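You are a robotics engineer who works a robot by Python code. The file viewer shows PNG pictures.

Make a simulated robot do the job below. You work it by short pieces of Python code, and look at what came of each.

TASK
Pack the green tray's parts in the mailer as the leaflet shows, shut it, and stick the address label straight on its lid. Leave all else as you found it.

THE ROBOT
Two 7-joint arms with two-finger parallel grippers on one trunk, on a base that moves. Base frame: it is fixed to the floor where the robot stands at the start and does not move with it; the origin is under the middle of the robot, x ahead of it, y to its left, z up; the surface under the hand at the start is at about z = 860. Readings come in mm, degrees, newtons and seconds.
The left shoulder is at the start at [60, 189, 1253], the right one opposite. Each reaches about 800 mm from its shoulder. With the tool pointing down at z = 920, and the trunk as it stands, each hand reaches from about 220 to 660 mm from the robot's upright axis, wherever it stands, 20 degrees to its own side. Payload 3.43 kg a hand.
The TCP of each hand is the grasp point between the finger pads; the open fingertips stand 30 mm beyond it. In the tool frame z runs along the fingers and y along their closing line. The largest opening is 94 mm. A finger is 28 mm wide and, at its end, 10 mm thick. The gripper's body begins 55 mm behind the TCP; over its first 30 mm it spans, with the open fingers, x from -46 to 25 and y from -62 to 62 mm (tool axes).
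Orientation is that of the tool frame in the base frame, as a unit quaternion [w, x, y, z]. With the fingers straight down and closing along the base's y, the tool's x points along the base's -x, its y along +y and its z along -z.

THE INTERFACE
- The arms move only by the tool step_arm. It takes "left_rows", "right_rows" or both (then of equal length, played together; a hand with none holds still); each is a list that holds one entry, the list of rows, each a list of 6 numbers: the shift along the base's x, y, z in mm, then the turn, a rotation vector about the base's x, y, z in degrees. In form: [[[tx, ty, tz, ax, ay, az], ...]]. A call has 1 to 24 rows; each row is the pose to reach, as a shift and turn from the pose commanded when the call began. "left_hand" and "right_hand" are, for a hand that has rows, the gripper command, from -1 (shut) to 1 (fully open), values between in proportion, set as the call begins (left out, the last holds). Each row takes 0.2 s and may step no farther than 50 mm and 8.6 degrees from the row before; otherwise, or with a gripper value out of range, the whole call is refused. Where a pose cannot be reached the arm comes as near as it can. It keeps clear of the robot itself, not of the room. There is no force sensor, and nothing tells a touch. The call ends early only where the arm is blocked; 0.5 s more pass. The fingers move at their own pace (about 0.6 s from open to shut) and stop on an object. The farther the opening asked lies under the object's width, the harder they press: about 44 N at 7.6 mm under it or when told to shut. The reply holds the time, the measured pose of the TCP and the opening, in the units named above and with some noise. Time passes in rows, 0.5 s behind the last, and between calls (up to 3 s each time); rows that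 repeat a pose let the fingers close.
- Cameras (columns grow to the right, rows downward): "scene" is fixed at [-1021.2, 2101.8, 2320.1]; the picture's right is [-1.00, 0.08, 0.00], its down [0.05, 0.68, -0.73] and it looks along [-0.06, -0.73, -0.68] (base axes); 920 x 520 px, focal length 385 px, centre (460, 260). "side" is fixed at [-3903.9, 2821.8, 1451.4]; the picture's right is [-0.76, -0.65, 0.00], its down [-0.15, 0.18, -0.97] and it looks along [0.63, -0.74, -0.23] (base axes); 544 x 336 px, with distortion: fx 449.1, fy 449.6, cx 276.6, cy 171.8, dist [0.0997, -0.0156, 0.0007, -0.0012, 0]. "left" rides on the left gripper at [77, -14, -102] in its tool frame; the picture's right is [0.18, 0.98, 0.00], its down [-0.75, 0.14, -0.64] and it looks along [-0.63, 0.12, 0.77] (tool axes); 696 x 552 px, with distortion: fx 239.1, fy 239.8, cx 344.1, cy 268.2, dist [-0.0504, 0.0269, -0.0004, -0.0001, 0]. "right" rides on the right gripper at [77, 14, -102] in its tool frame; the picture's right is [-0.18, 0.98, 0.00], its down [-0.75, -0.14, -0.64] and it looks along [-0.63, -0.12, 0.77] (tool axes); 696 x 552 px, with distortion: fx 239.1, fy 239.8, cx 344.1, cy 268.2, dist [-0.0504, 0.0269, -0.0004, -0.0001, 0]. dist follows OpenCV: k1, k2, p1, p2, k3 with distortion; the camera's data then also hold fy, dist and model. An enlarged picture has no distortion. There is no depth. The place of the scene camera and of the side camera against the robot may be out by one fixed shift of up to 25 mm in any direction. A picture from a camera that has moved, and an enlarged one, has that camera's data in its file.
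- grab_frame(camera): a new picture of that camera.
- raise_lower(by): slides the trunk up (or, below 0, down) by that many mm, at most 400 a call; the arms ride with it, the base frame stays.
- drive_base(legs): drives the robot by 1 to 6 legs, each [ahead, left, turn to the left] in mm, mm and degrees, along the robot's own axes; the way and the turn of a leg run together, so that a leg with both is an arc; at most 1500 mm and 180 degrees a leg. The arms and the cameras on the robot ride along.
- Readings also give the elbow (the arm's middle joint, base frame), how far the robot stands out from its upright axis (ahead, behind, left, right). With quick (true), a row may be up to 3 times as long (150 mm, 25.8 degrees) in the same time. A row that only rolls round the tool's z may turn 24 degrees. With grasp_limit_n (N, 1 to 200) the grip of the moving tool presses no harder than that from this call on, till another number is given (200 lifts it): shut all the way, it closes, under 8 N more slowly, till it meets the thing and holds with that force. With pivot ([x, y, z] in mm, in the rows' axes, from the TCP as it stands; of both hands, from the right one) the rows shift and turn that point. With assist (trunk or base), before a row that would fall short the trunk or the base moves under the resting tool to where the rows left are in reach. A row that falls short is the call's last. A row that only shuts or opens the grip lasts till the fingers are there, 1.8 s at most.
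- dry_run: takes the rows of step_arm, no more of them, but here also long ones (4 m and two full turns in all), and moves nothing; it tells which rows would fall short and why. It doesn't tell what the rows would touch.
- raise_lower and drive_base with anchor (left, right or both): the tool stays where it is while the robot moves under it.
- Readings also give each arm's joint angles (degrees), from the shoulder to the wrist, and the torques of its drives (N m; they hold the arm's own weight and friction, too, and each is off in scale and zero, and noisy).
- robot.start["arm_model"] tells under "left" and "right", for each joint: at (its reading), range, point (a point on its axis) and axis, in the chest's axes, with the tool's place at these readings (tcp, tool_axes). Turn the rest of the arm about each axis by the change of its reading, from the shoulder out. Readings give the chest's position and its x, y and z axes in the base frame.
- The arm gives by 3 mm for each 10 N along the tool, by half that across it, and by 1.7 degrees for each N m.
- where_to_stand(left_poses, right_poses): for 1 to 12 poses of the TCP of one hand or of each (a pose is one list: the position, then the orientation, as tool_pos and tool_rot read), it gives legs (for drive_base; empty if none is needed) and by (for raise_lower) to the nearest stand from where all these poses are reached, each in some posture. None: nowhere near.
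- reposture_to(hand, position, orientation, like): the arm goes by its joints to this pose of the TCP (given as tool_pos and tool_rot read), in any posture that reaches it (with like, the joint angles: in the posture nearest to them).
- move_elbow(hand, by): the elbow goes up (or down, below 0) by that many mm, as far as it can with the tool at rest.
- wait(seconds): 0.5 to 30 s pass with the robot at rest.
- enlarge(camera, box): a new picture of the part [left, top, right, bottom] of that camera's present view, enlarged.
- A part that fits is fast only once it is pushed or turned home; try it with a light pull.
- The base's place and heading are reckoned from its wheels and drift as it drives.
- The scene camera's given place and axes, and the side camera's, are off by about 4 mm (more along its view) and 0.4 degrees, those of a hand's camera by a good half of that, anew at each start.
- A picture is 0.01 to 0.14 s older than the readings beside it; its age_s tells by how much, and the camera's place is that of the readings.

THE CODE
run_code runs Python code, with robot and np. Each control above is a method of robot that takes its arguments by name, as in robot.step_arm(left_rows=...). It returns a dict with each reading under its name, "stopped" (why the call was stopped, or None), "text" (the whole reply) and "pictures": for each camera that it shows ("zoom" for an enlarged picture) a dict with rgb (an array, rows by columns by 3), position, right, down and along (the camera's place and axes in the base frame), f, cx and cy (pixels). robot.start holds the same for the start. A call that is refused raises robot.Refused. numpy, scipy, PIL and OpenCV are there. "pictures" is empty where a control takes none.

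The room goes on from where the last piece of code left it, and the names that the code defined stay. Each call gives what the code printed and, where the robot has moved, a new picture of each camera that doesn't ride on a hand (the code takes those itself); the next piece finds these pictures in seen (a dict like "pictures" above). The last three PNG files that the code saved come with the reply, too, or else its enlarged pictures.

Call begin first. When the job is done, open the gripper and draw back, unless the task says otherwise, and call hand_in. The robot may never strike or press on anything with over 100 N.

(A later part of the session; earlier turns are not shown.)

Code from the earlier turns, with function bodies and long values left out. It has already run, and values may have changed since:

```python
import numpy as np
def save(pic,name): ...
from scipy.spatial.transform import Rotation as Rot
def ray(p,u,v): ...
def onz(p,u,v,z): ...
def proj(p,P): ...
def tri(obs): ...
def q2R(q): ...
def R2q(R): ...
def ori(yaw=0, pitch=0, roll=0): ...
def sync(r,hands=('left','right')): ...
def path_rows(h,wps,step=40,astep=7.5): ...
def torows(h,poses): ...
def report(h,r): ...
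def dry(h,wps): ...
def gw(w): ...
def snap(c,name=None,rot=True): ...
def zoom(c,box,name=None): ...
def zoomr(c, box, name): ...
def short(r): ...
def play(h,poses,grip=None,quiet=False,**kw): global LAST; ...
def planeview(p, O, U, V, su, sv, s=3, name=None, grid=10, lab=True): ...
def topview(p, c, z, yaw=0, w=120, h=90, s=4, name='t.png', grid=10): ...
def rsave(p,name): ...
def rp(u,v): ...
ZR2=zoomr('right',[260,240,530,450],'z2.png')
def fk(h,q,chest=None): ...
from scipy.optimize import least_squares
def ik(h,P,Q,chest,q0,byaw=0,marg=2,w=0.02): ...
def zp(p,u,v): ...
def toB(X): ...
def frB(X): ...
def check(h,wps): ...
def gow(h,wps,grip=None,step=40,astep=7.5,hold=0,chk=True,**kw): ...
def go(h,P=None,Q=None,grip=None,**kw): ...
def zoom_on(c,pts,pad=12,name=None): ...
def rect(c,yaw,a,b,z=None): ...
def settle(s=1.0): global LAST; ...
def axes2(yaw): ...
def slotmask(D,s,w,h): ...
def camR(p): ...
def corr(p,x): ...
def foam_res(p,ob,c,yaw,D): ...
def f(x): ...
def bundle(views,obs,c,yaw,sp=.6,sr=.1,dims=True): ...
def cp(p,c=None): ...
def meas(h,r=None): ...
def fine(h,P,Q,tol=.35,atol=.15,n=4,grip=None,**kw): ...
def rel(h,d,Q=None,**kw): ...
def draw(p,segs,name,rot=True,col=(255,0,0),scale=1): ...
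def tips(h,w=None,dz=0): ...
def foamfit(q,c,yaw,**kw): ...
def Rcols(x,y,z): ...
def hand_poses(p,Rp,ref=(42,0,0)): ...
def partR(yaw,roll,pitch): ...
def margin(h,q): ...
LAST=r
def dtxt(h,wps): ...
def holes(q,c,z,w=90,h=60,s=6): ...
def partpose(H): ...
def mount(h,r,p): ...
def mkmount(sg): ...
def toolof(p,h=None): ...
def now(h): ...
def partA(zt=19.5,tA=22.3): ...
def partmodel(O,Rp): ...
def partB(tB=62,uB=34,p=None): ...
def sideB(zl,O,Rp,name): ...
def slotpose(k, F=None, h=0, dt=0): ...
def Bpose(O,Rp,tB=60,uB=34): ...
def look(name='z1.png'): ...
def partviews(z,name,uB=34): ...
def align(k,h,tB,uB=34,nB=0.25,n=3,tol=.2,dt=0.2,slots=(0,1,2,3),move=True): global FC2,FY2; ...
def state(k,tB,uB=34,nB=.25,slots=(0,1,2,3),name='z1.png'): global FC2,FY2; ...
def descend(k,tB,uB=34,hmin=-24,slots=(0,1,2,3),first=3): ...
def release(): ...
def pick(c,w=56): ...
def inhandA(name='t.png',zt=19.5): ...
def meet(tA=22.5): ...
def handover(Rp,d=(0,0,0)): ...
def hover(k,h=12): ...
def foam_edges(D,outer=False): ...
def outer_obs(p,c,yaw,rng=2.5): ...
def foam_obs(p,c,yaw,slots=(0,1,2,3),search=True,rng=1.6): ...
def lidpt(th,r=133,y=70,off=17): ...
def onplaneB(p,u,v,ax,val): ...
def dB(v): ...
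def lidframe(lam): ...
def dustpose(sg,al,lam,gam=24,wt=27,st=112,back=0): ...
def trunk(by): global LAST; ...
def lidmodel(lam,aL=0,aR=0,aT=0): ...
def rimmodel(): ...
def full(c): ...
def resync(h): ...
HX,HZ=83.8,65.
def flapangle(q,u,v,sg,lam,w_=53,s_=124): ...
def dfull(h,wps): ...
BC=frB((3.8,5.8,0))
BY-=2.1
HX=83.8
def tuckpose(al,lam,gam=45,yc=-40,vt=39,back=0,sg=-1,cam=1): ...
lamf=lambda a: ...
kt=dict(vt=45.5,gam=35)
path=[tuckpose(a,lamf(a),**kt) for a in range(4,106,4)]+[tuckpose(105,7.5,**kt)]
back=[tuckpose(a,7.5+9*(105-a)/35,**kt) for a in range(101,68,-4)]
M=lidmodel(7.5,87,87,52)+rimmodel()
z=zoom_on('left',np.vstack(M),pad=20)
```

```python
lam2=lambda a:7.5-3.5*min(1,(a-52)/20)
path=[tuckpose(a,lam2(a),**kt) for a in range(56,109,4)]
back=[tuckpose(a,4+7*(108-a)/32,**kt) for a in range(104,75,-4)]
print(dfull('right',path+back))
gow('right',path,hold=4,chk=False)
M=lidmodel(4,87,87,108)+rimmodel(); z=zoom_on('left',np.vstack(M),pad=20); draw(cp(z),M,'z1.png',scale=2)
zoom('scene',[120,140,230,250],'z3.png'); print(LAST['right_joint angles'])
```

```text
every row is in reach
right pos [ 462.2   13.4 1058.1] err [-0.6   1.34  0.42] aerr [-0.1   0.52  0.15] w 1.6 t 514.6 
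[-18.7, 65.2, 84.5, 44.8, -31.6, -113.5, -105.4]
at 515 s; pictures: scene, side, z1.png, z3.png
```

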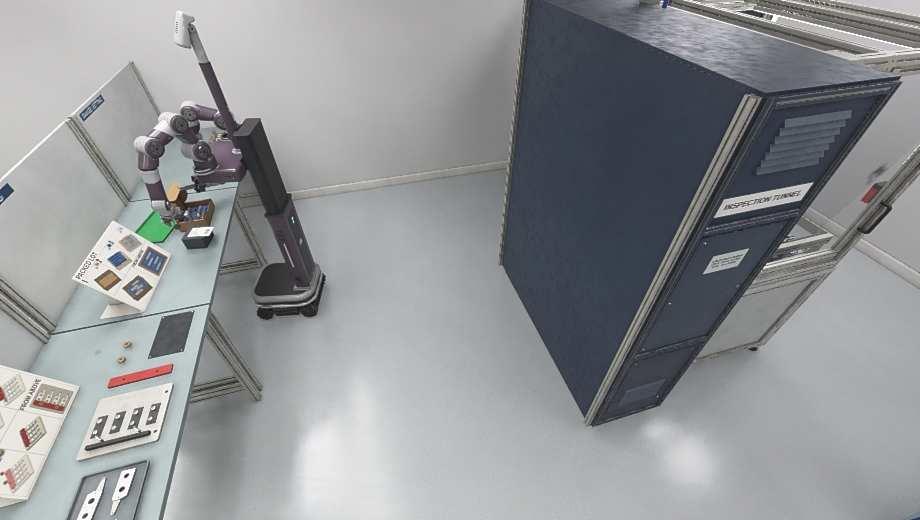

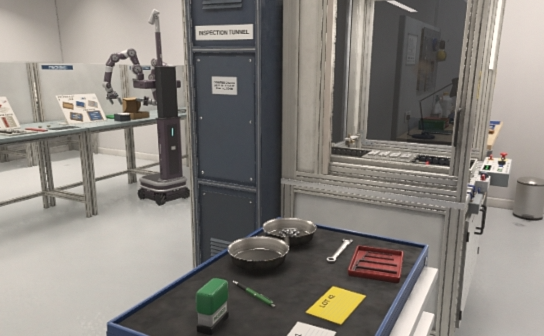

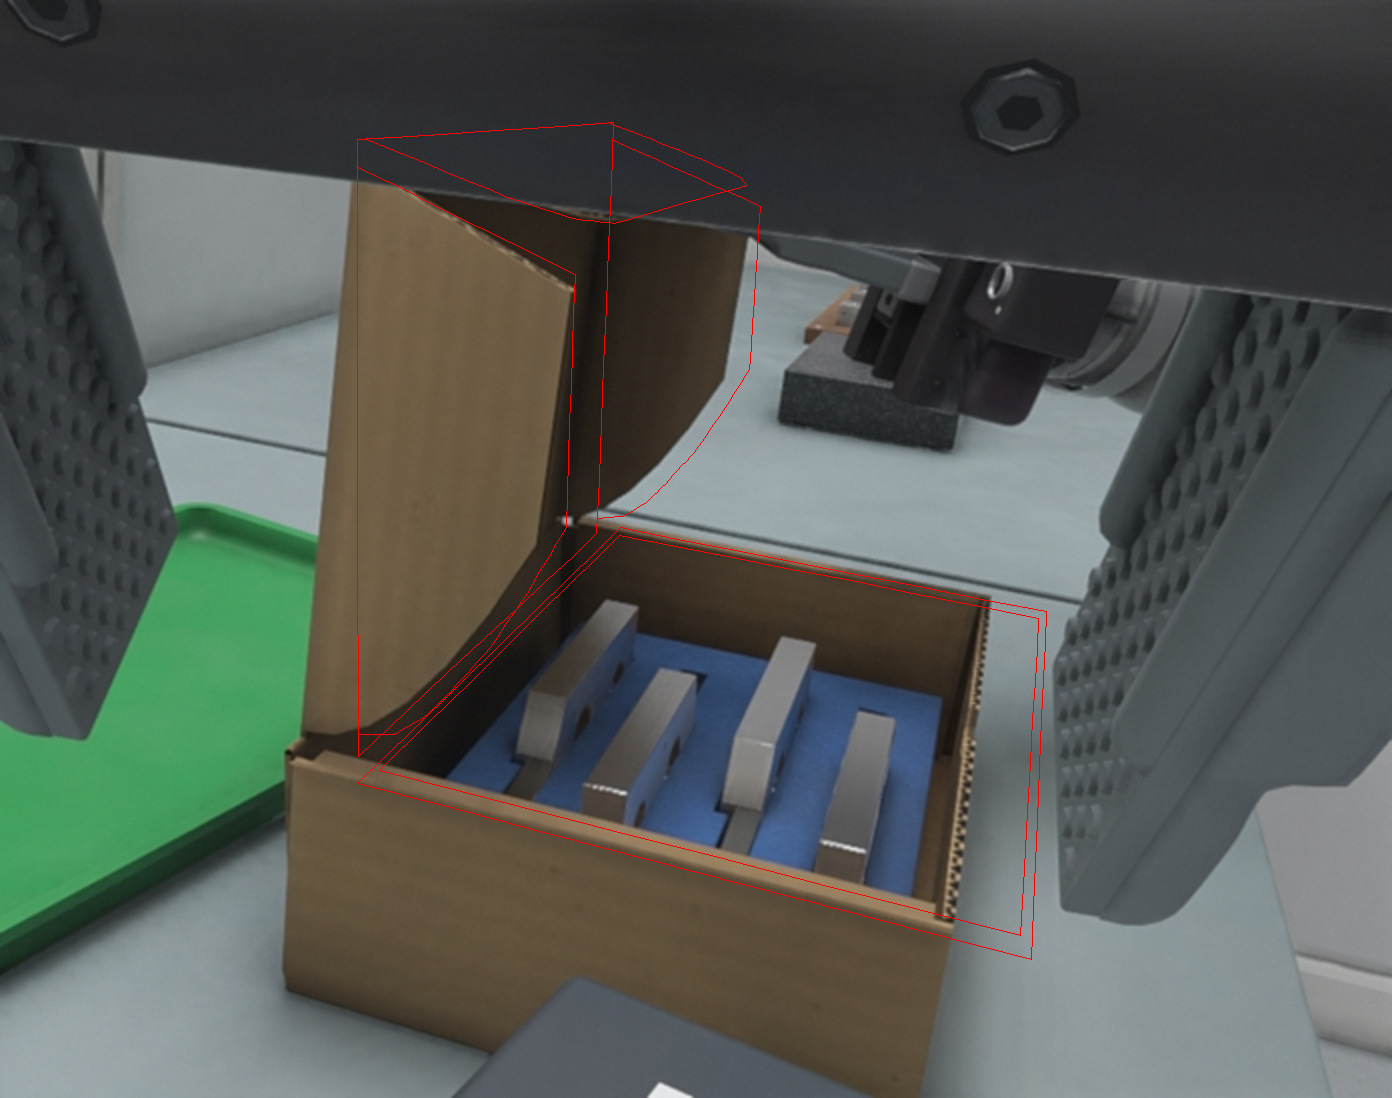

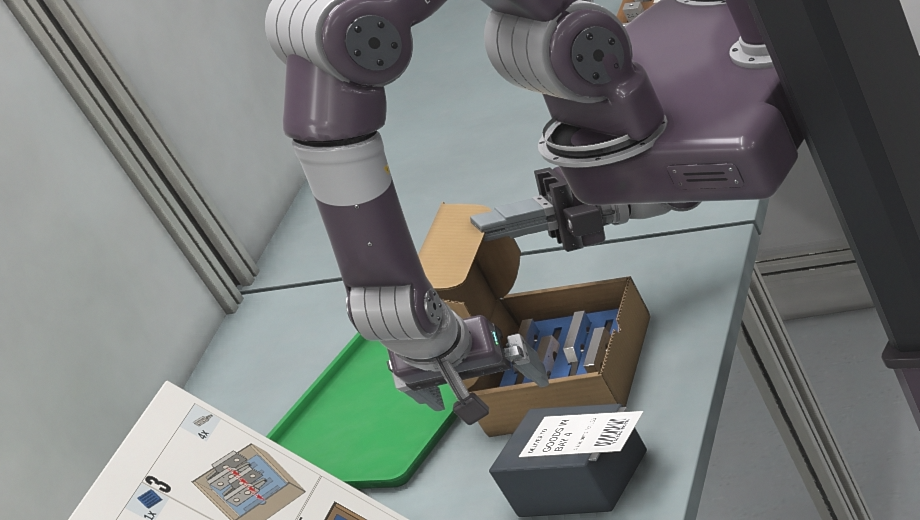

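```python
gow('right',back,hold=2,chk=False)
rel('right',[0,0,0],grip=gw(40),hold=4)
go('right',*tuckpose(76,11,back=45,**kt),step=12,hold=2); settle(1)
z=zoom_on('left',np.vstack(lidmodel(4,87,87,108)+rimmodel()),pad=30,name='z1.png')
zr=full('right'); rsave(zr,'r.png')
zoom('scene',[120,140,230,250],'z3.png')
```

```text
right pos [ 483.4   18.1 1102.6] err [-1.53  1.29  0.74] aerr [-0.26 -0.46 -0.06] w 1.6 t 516.7 
right pos [ 483.6   17.7 1102.3] err [-1.33  0.89  0.44] aerr [-0.22  0.09  0.  ] w 39.5 t 518.1 
right pos [ 456.7  -15.6 1118.3] err [-0.98 -0.17  0.86] aerr [-0.22  0.09  0.  ] w 39.5 t 519.5
at 521 s; pictures: scene, side, z1.png, r.png, z3.png
```

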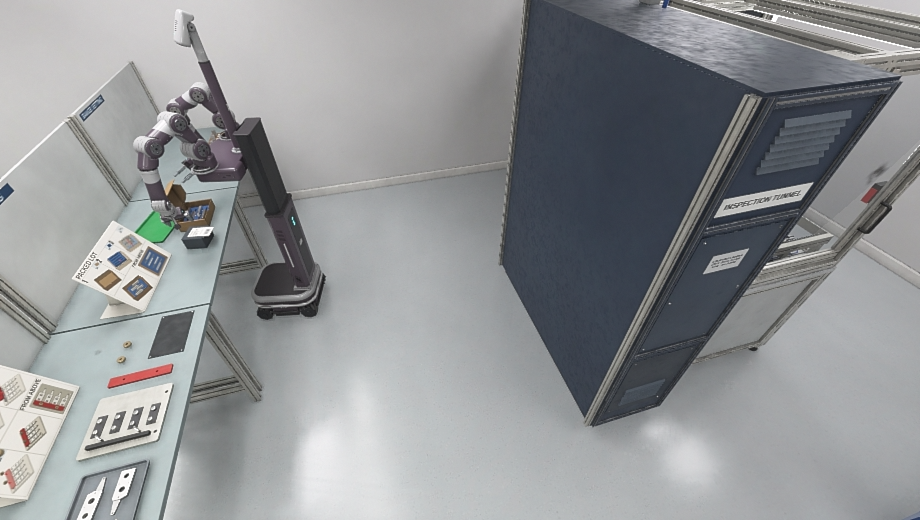

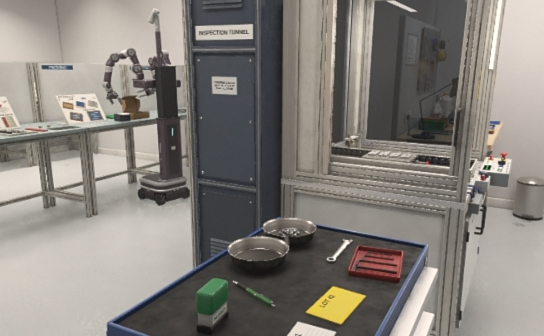

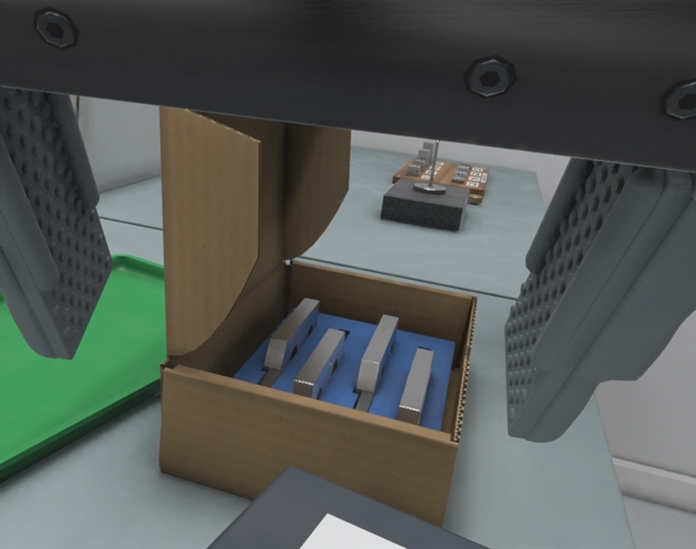

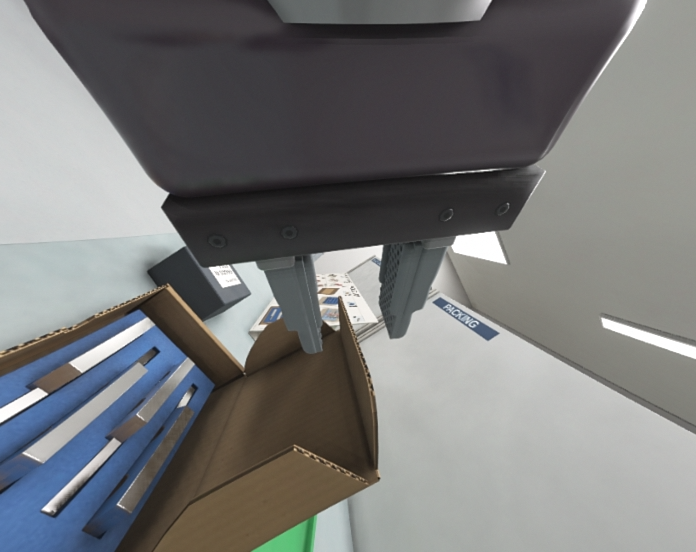

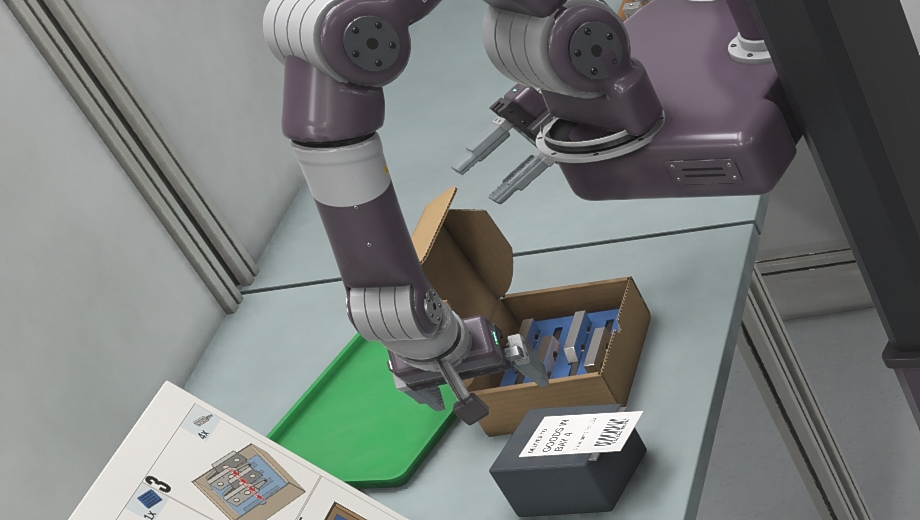

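```python
W=[(frB((0,-170,280)),ori(BY+60,45)),(frB((30,-250,230)),ori(BY+90,28))]
print(dfull('right',W))
gow('right',W,grip=1,step=30,astep=6,hold=2); settle()
zr=zoom_on('right',np.vstack(lidmodel(6,87,87,70)+rimmodel()+[[frB((120,-120,0)),frB((-80,-120,0))]]),pad=10,name='z1.png')
draw(cp(zr),[],'z1.png',scale=2)
zl=zoom_on('left',np.vstack(lidmodel(4,87,87,108)+rimmodel()),pad=20); draw(cp(zl),[],'z2.png',scale=2)
```

```text
every row is in reach
right pos [ 505.1 -175.5 1090. ] err [-1.75  0.17  0.  ] aerr [0.07 0.02 0.29] w 94.1 t 525.5
at 526 s; pictures: scene, side, z1.png, z2.png
```

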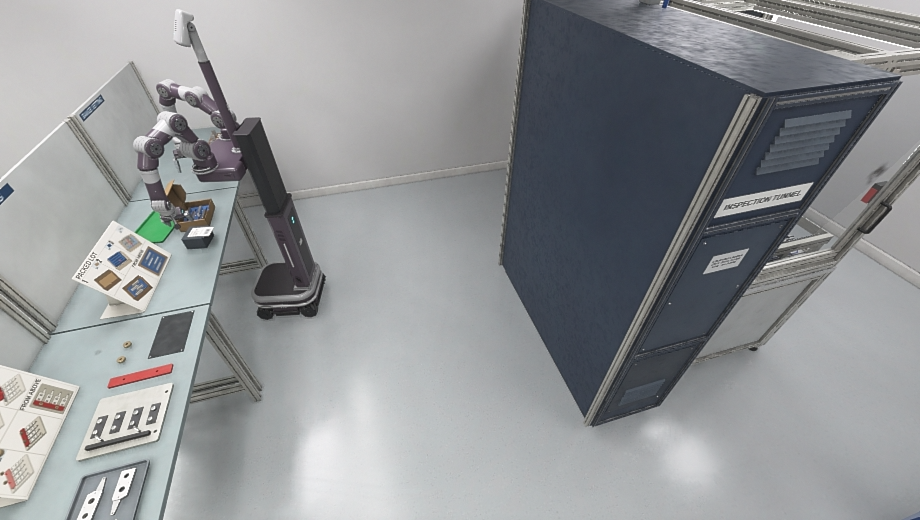

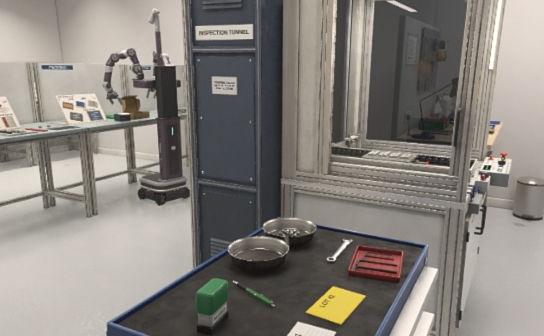

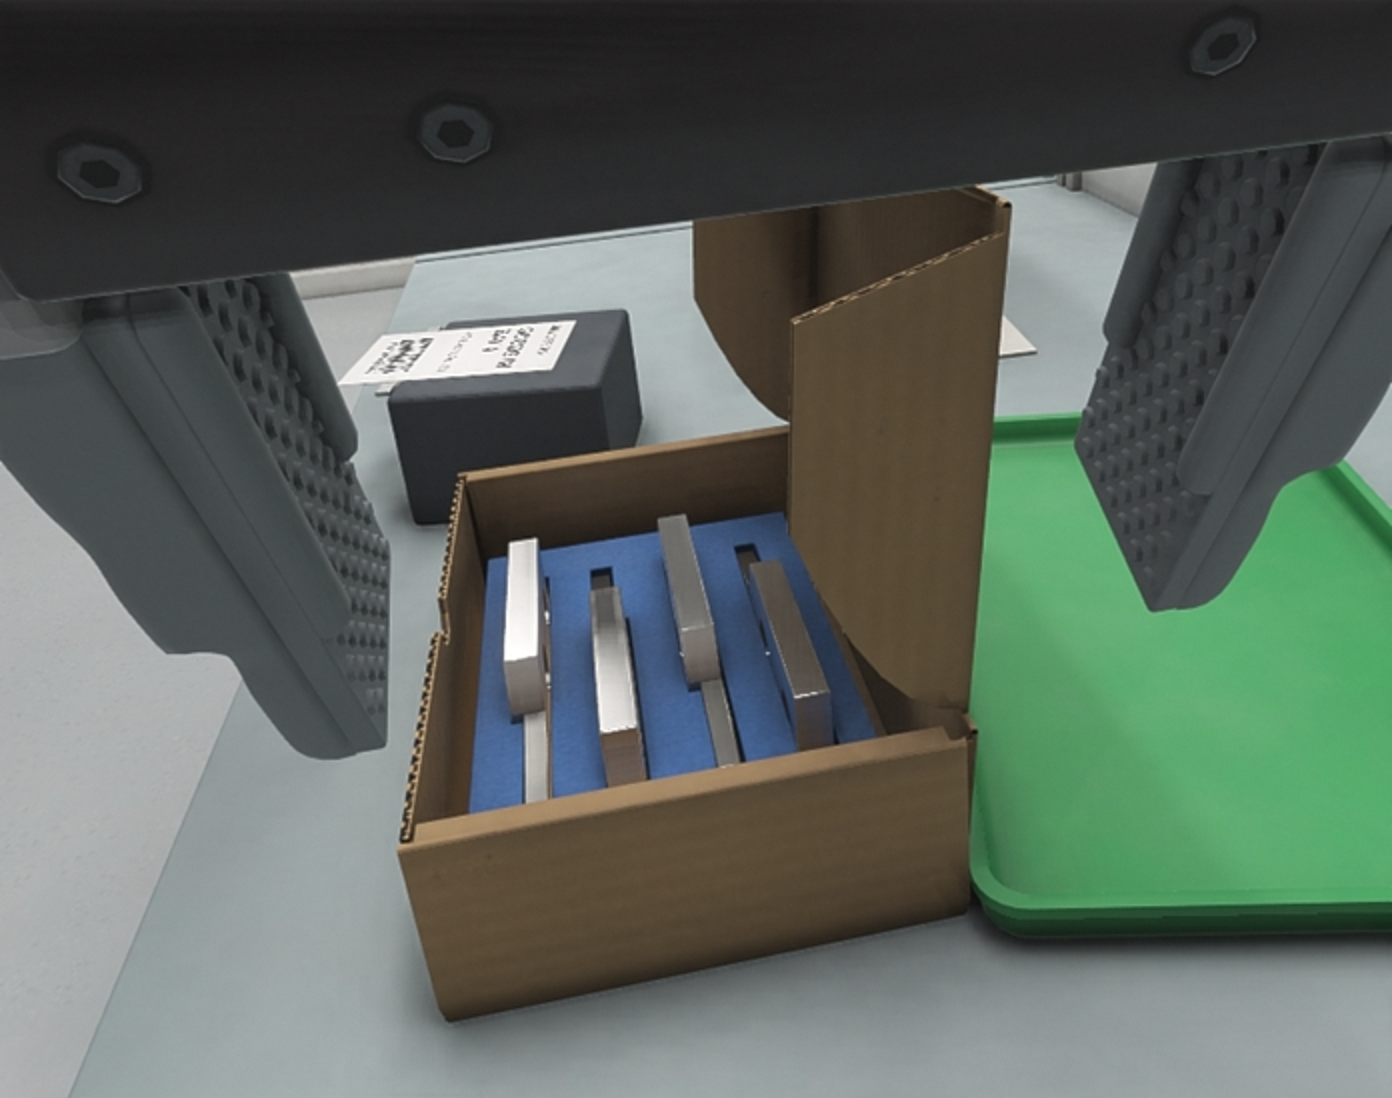

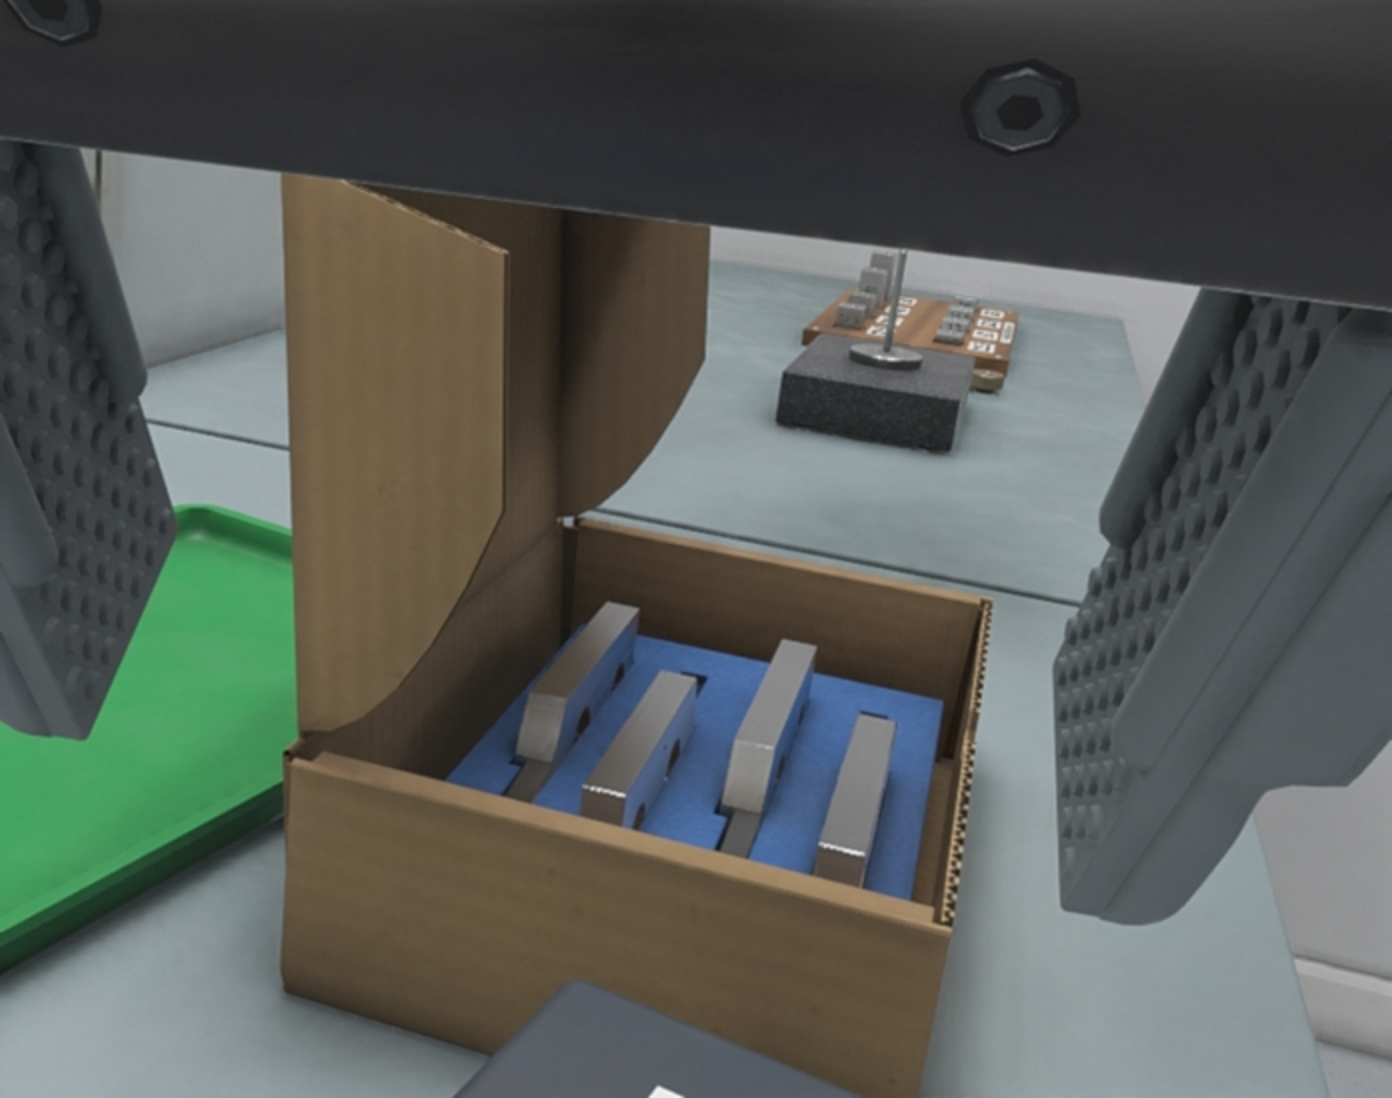

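```python
def boxpts(x):
    cx,cy,yw,hx,hz,lam,aL,aR,aT=x; a=np.radians(lam); H=np.array([hx,0,hz]); s=np.array([np.sin(a),0,np.cos(a)]); w=np.array([-np.cos(a),0,np.sin(a)]); y=np.array([0,1.,0])
    D={}
    for n,sg,al in (('L',1,aL),('R',-1,aR)):
        f=sg*y*np.cos(np.radians(al))+w*np.sin(np.radians(al)); ft=s*np.cos(np.radians(aT))+w*np.sin(np.radians(aT))
        D.update({'F'+n:[-78.5,sg*114.5,65],'B'+n:[78,sg*114.5,65],'Fb'+n:[-78.5,sg*114.5,1],'Bb'+n:[78,sg*114.5,1],'C'+n:H+s*150+sg*102*y,'D'+n:H+sg*102*y+f*53+s*124,'E'+n:H+sg*102*y+f*53+s*67,'H'+n:H+sg*102*y,'T'+n:H+s*150+sg*77*y+ft*56,'S'+n:H+s*150+sg*97*y+ft*36})
    Rz=Rot.from_euler('z',yw,degrees=True); return {k:Rz.apply(v)+[cx,cy,860] for k,v in D.items()}
def boxfit(obs,lam,aL=87,aR=87,aT=70,setit=True):
    global BC,BY,HX,HZ
    x0=np.array([BC[0],BC[1],BY,HX,HZ,lam,aL,aR,aT]); sg=np.array([30,30,10,4,1.5,20,3,3,20])
    R=[(n,*ray(*zp(q,u/2,v/2))) for q,n,u,v in obs]
    def f(x):
        D=boxpts(x); return np.concatenate([np.cross(D[n]-o,d) for n,o,d in R]+[(x-x0)/sg])
    s=least_squares(f,x0,loss='soft_l1'); x=s.x; print(x,[(n,round(float(np.linalg.norm(r)),1)) for (n,_,_),r in zip(R,s.fun[:3*len(R)].reshape(-1,3))])
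    if setit: BC=np.array([x[0],x[1],860]); BY,HX,HZ=x[2:5]
    return x
a,b=cp(zr),cp(zl)
x=boxfit([(a,'FR',398,851),(a,'FbR',446,1021),(a,'BbR',968,910),(a,'BR',964,741),(a,'FL',458,474),(a,'CR',1006,205),(a,'DR',794,322),(a,'EL',695,298),
 (b,'FL',951,931),(b,'BL',295,760),(b,'BbL',285,990),(b,'FR',992,599),(b,'DL',506,254),(b,'EL',505,512),(b,'ER',706,358)],6)
print('tray corner',onz(*zp(a,990/2,908/2),878),'was',onz(*zp(cp(ZR2,'right'),362,420),878))
```

```text
[441.44  64.87  12.53  80.52  64.23   5.29  87.27  85.19  70.  ] [('FR', 0.8), ('FbR', 1.7), ('BbR', 2.2), ('BR', 1.7), ('FL', 0.8), ('CR', 0.7), ('DR', 0.3), ('EL', 1.8), ('FL', 1.0), ('BL', 1.3), ('BbL', 1.0), ('FR', 0.8), ('DL', 1.4), ('EL', 0.3), ('ER', 0.7)]
tray corner [545.77 -43.   878.  ] was [544.92 -42.75 878.  ]
at 526 s; pictures: none, as the robot has not moved
```

```python
def forkpose(phi,sA,beta,g,y=0,off=0):
    p=np.radians(phi); b=np.radians(beta)
    sd=np.array([-np.cos(p),0,np.sin(p)]); no=np.array([np.sin(p),0,np.cos(p)])
    A=np.array([HX,y,HZ])+sd*sA+no*(1.5+off)
    ef=np.array([-np.cos(b),0,-np.sin(b)]); up=np.array([-np.sin(b),0,np.cos(b)])
    z=dB(-up); x=dB((0,-1,0))
    return frB(A+ef*g/2+up*30),Rcols(x,np.cross(z,x),z)
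resync('right'); resync('left')
P,Q=forkpose(95,130,0,94,off=12)
W=[(frB((45,-130,300)),ori(BY+90,10)),(P+[0,0,75],Q),(P,Q)]
print(dfull('right',W+[forkpose(p,130,0,94) for p in range(90,40,-10)]))
gow('right',W,step=25,astep=6,hold=2); settle(.5)
M=lidmodel(5.3,87,87,70)+rimmodel()
draw(cp(full('right')),M,'z1.png',scale=2); zoom('scene',[120,140,230,250],'z3.png'); print(LAST['right_joint angles'])
```

```text
right hand would fall short: row 2, 3, 4, 5, 6, 7, 8 (row 2: joint 5 at its end (1 is at the shoulder); short by 85.0 mm and 6.0 degrees; another posture of the arm reaches the last pose; with assist the robot looks for a place from which the rows are in reach)
Traceback (most recent call last):
  File "code98", line 13, in <module>
    gow('right',W,step=25,astep=6,hold=2); settle(.5)
    ~~~^^^^^^^^^^^^^^^^^^^^^^^^^^^^^^^^^^
  File "code20", line 8, in gow
    if chk: check(h,wps)
            ~~~~~^^^^^^^
  File "code20", line 6, in check
    if 'every row is in reach' not in r['text']: raise RuntimeError(r['text'])
                                                 ^^^^^^^^^^^^^^^^^^^^^^^^^^^^^
RuntimeError: right hand would fall short: row 2, 3 (row 2: joint 5 at its end (1 is at the shoulder); short by 85.0 mm and 6.0 degrees; another posture of the arm reaches the last pose; with assist the robot looks for a place from which the rows are in reach)
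at 526 s; pictures: scene, side
```

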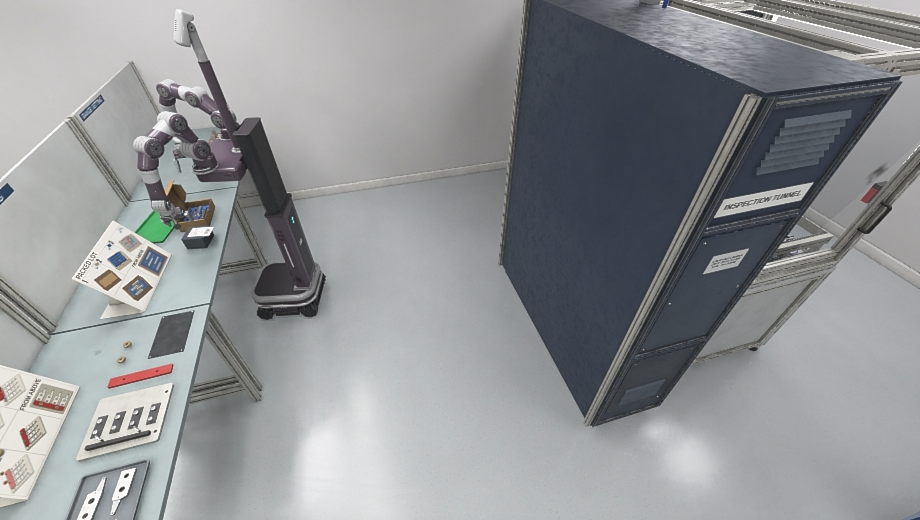

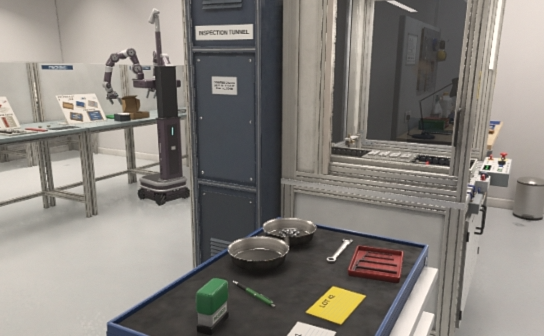

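```python
def ori2(yaw,lean,az):
    a=np.radians(az); return Rot.from_rotvec(np.radians(lean)*np.array([np.sin(a),-np.cos(a),0]))*ori(yaw)
print(LAST['right_joint angles'])
W0=[((530,-200,1100),ori2(95,32,45)),((550,-200,1100),ori2(95,32,0)),((520,-200,1090),ori2(95,0,0))]
print(dfull('right',W0+[(frB((45,-130,300)),ori(BY+90,0)),(P+[0,0,75],Q),(P,Q)]+[forkpose(p,130,0,94) for p in range(90,40,-10)]))
gow('right',W0,step=25,astep=6); print(LAST['right_joint angles'])
```

```text
[13.0, 44.9, 21.0, 102.4, -131.3, -34.7, 18.6]
every row is in reach
right pos [ 519.8 -198.1 1089.7] err [-0.2  1.9 -0.3] aerr [-0.08  0.08  0.19] w 94.1 t 530.2 
[1.5, 26.2, 57.8, 78.8, -0.2, 17.2, -96.6]
at 530 s; pictures: scene, side
```

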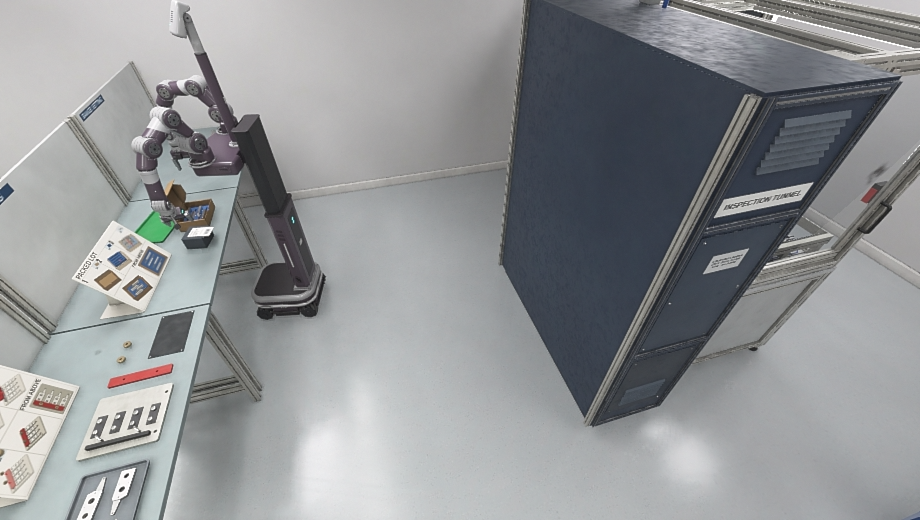

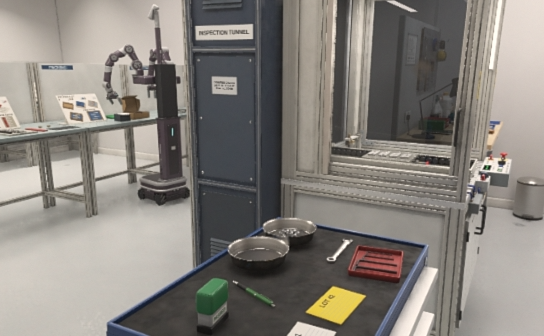

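```python
gow('right',[(frB((45,-170,300)),ori(BY+90,0)),(P+[0,0,75],Q),(P,Q)],step=25,astep=6,hold=2); settle(.5)
M=lidmodel(5.3,87,87,70)+rimmodel()
draw(cp(full('right')),M,'z1.png',scale=2); zoom('scene',[120,140,230,250],'z3.png'); print(LAST['right_joint angles'])
```

```text
right pos [ 498.6   79.2 1082.4] err [ 0.25  1.68 -0.15] aerr [-0.3  -0.2  -0.03] w 94.1 t 534.7 
[-39.8, 40.5, 46.9, 65.3, -0.7, 27.3, -62.0]
at 535 s; pictures: scene, side, z1.png, z3.png
```

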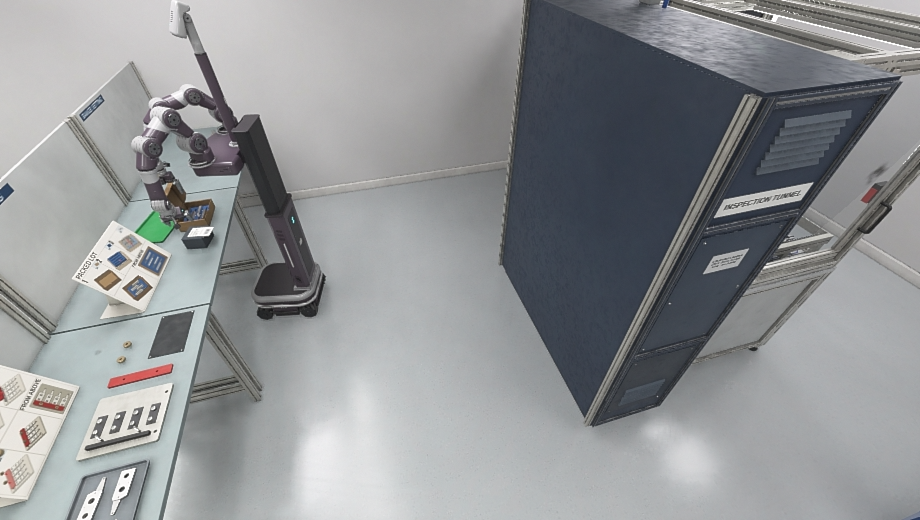

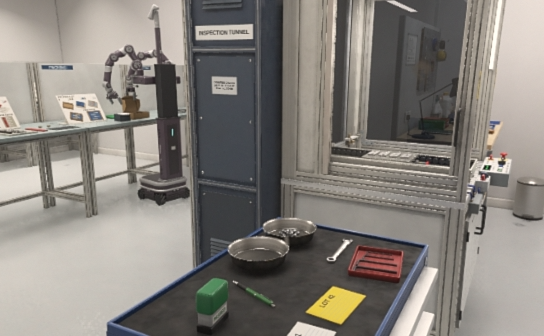

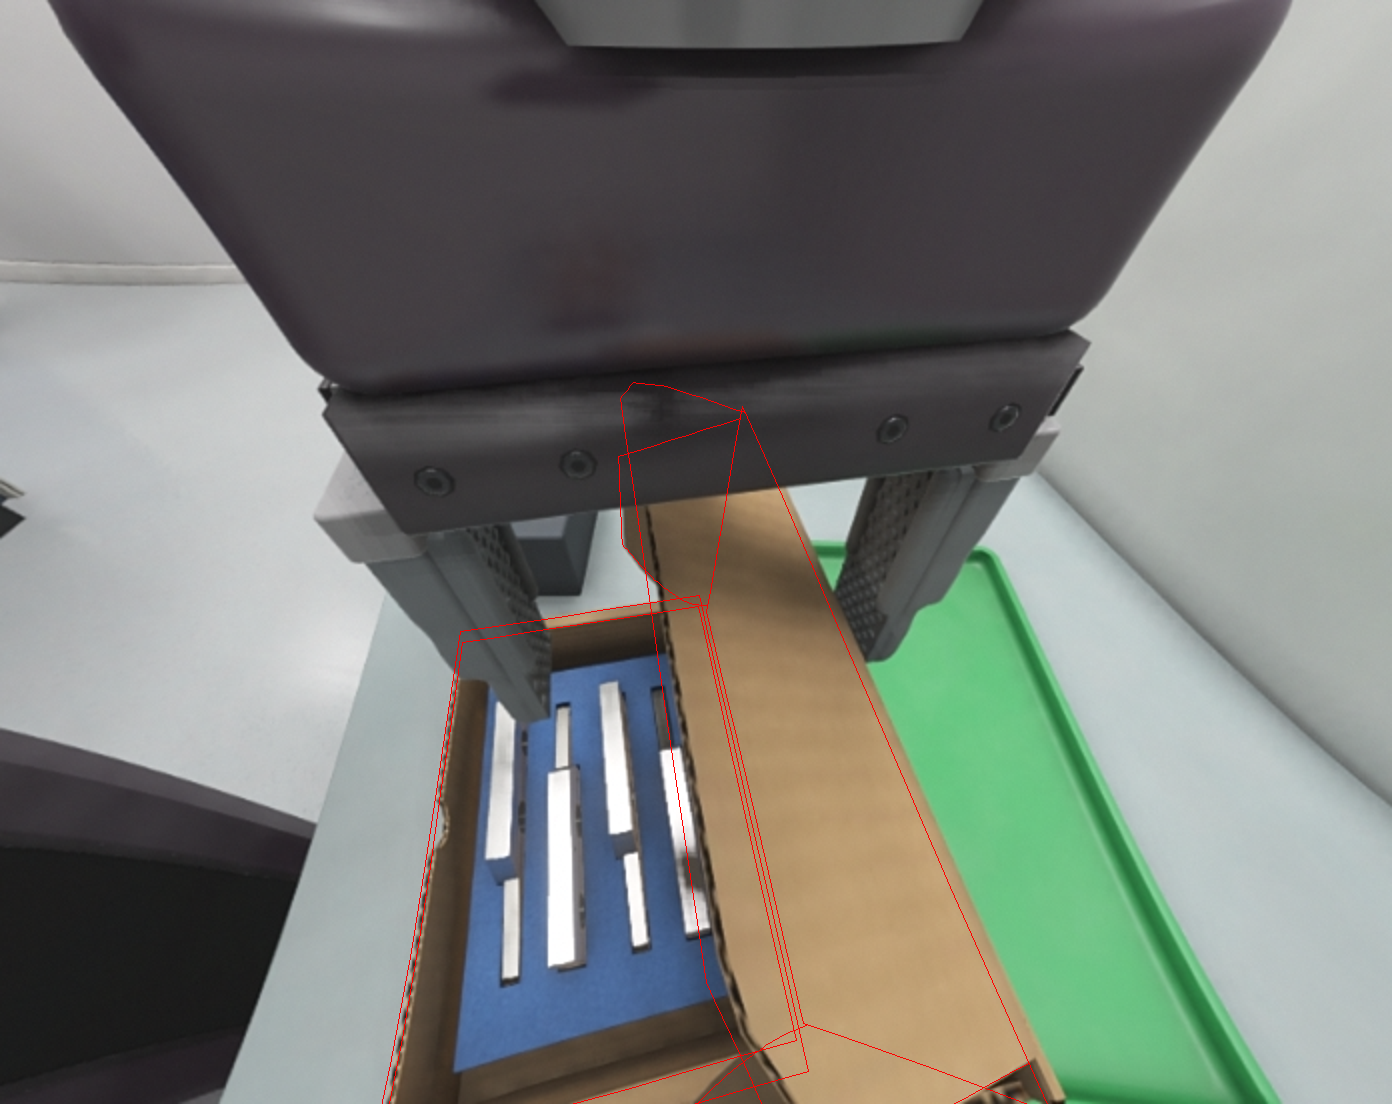

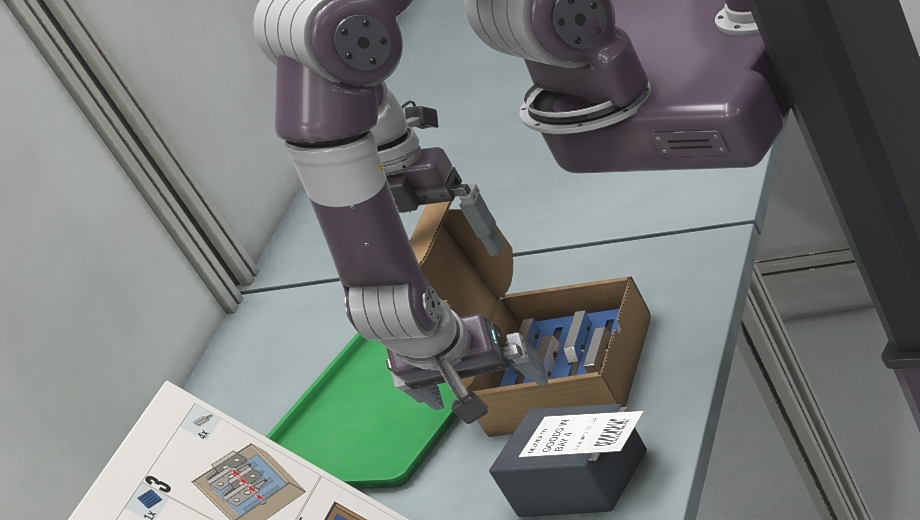

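```python
def views(phi,aT=65,sc=True,pad=25):
    M=lidmodel(phi-90,87,87,aT)+rimmodel()
    zl=zoom_on('left',np.vstack(M+[[frB((-80,115,0))]]),pad=pad); draw(cp(zl),M,'z1.png',scale=2)
    zr=full('right'); draw(cp(zr),M,'z2.png',scale=2)
    if sc: zoom('scene',[150,170,230,245],'z3.png')
    return zl,zr
gow('right',[forkpose(p,130,0,94) for p in range(95,57,-3)]+[forkpose(58,130,0,94)],step=8,hold=2,chk=False); settle(.5)
zl,zr=views(58)
```

```text
right pos [ 408.6   60.2 1064.8] err [ 0.45  2.73 -0.47] aerr [-0.2  -0.43 -0.03] w 94.1 t 538.7
at 539 s; pictures: scene, side, z1.png, z2.png, z3.png
```

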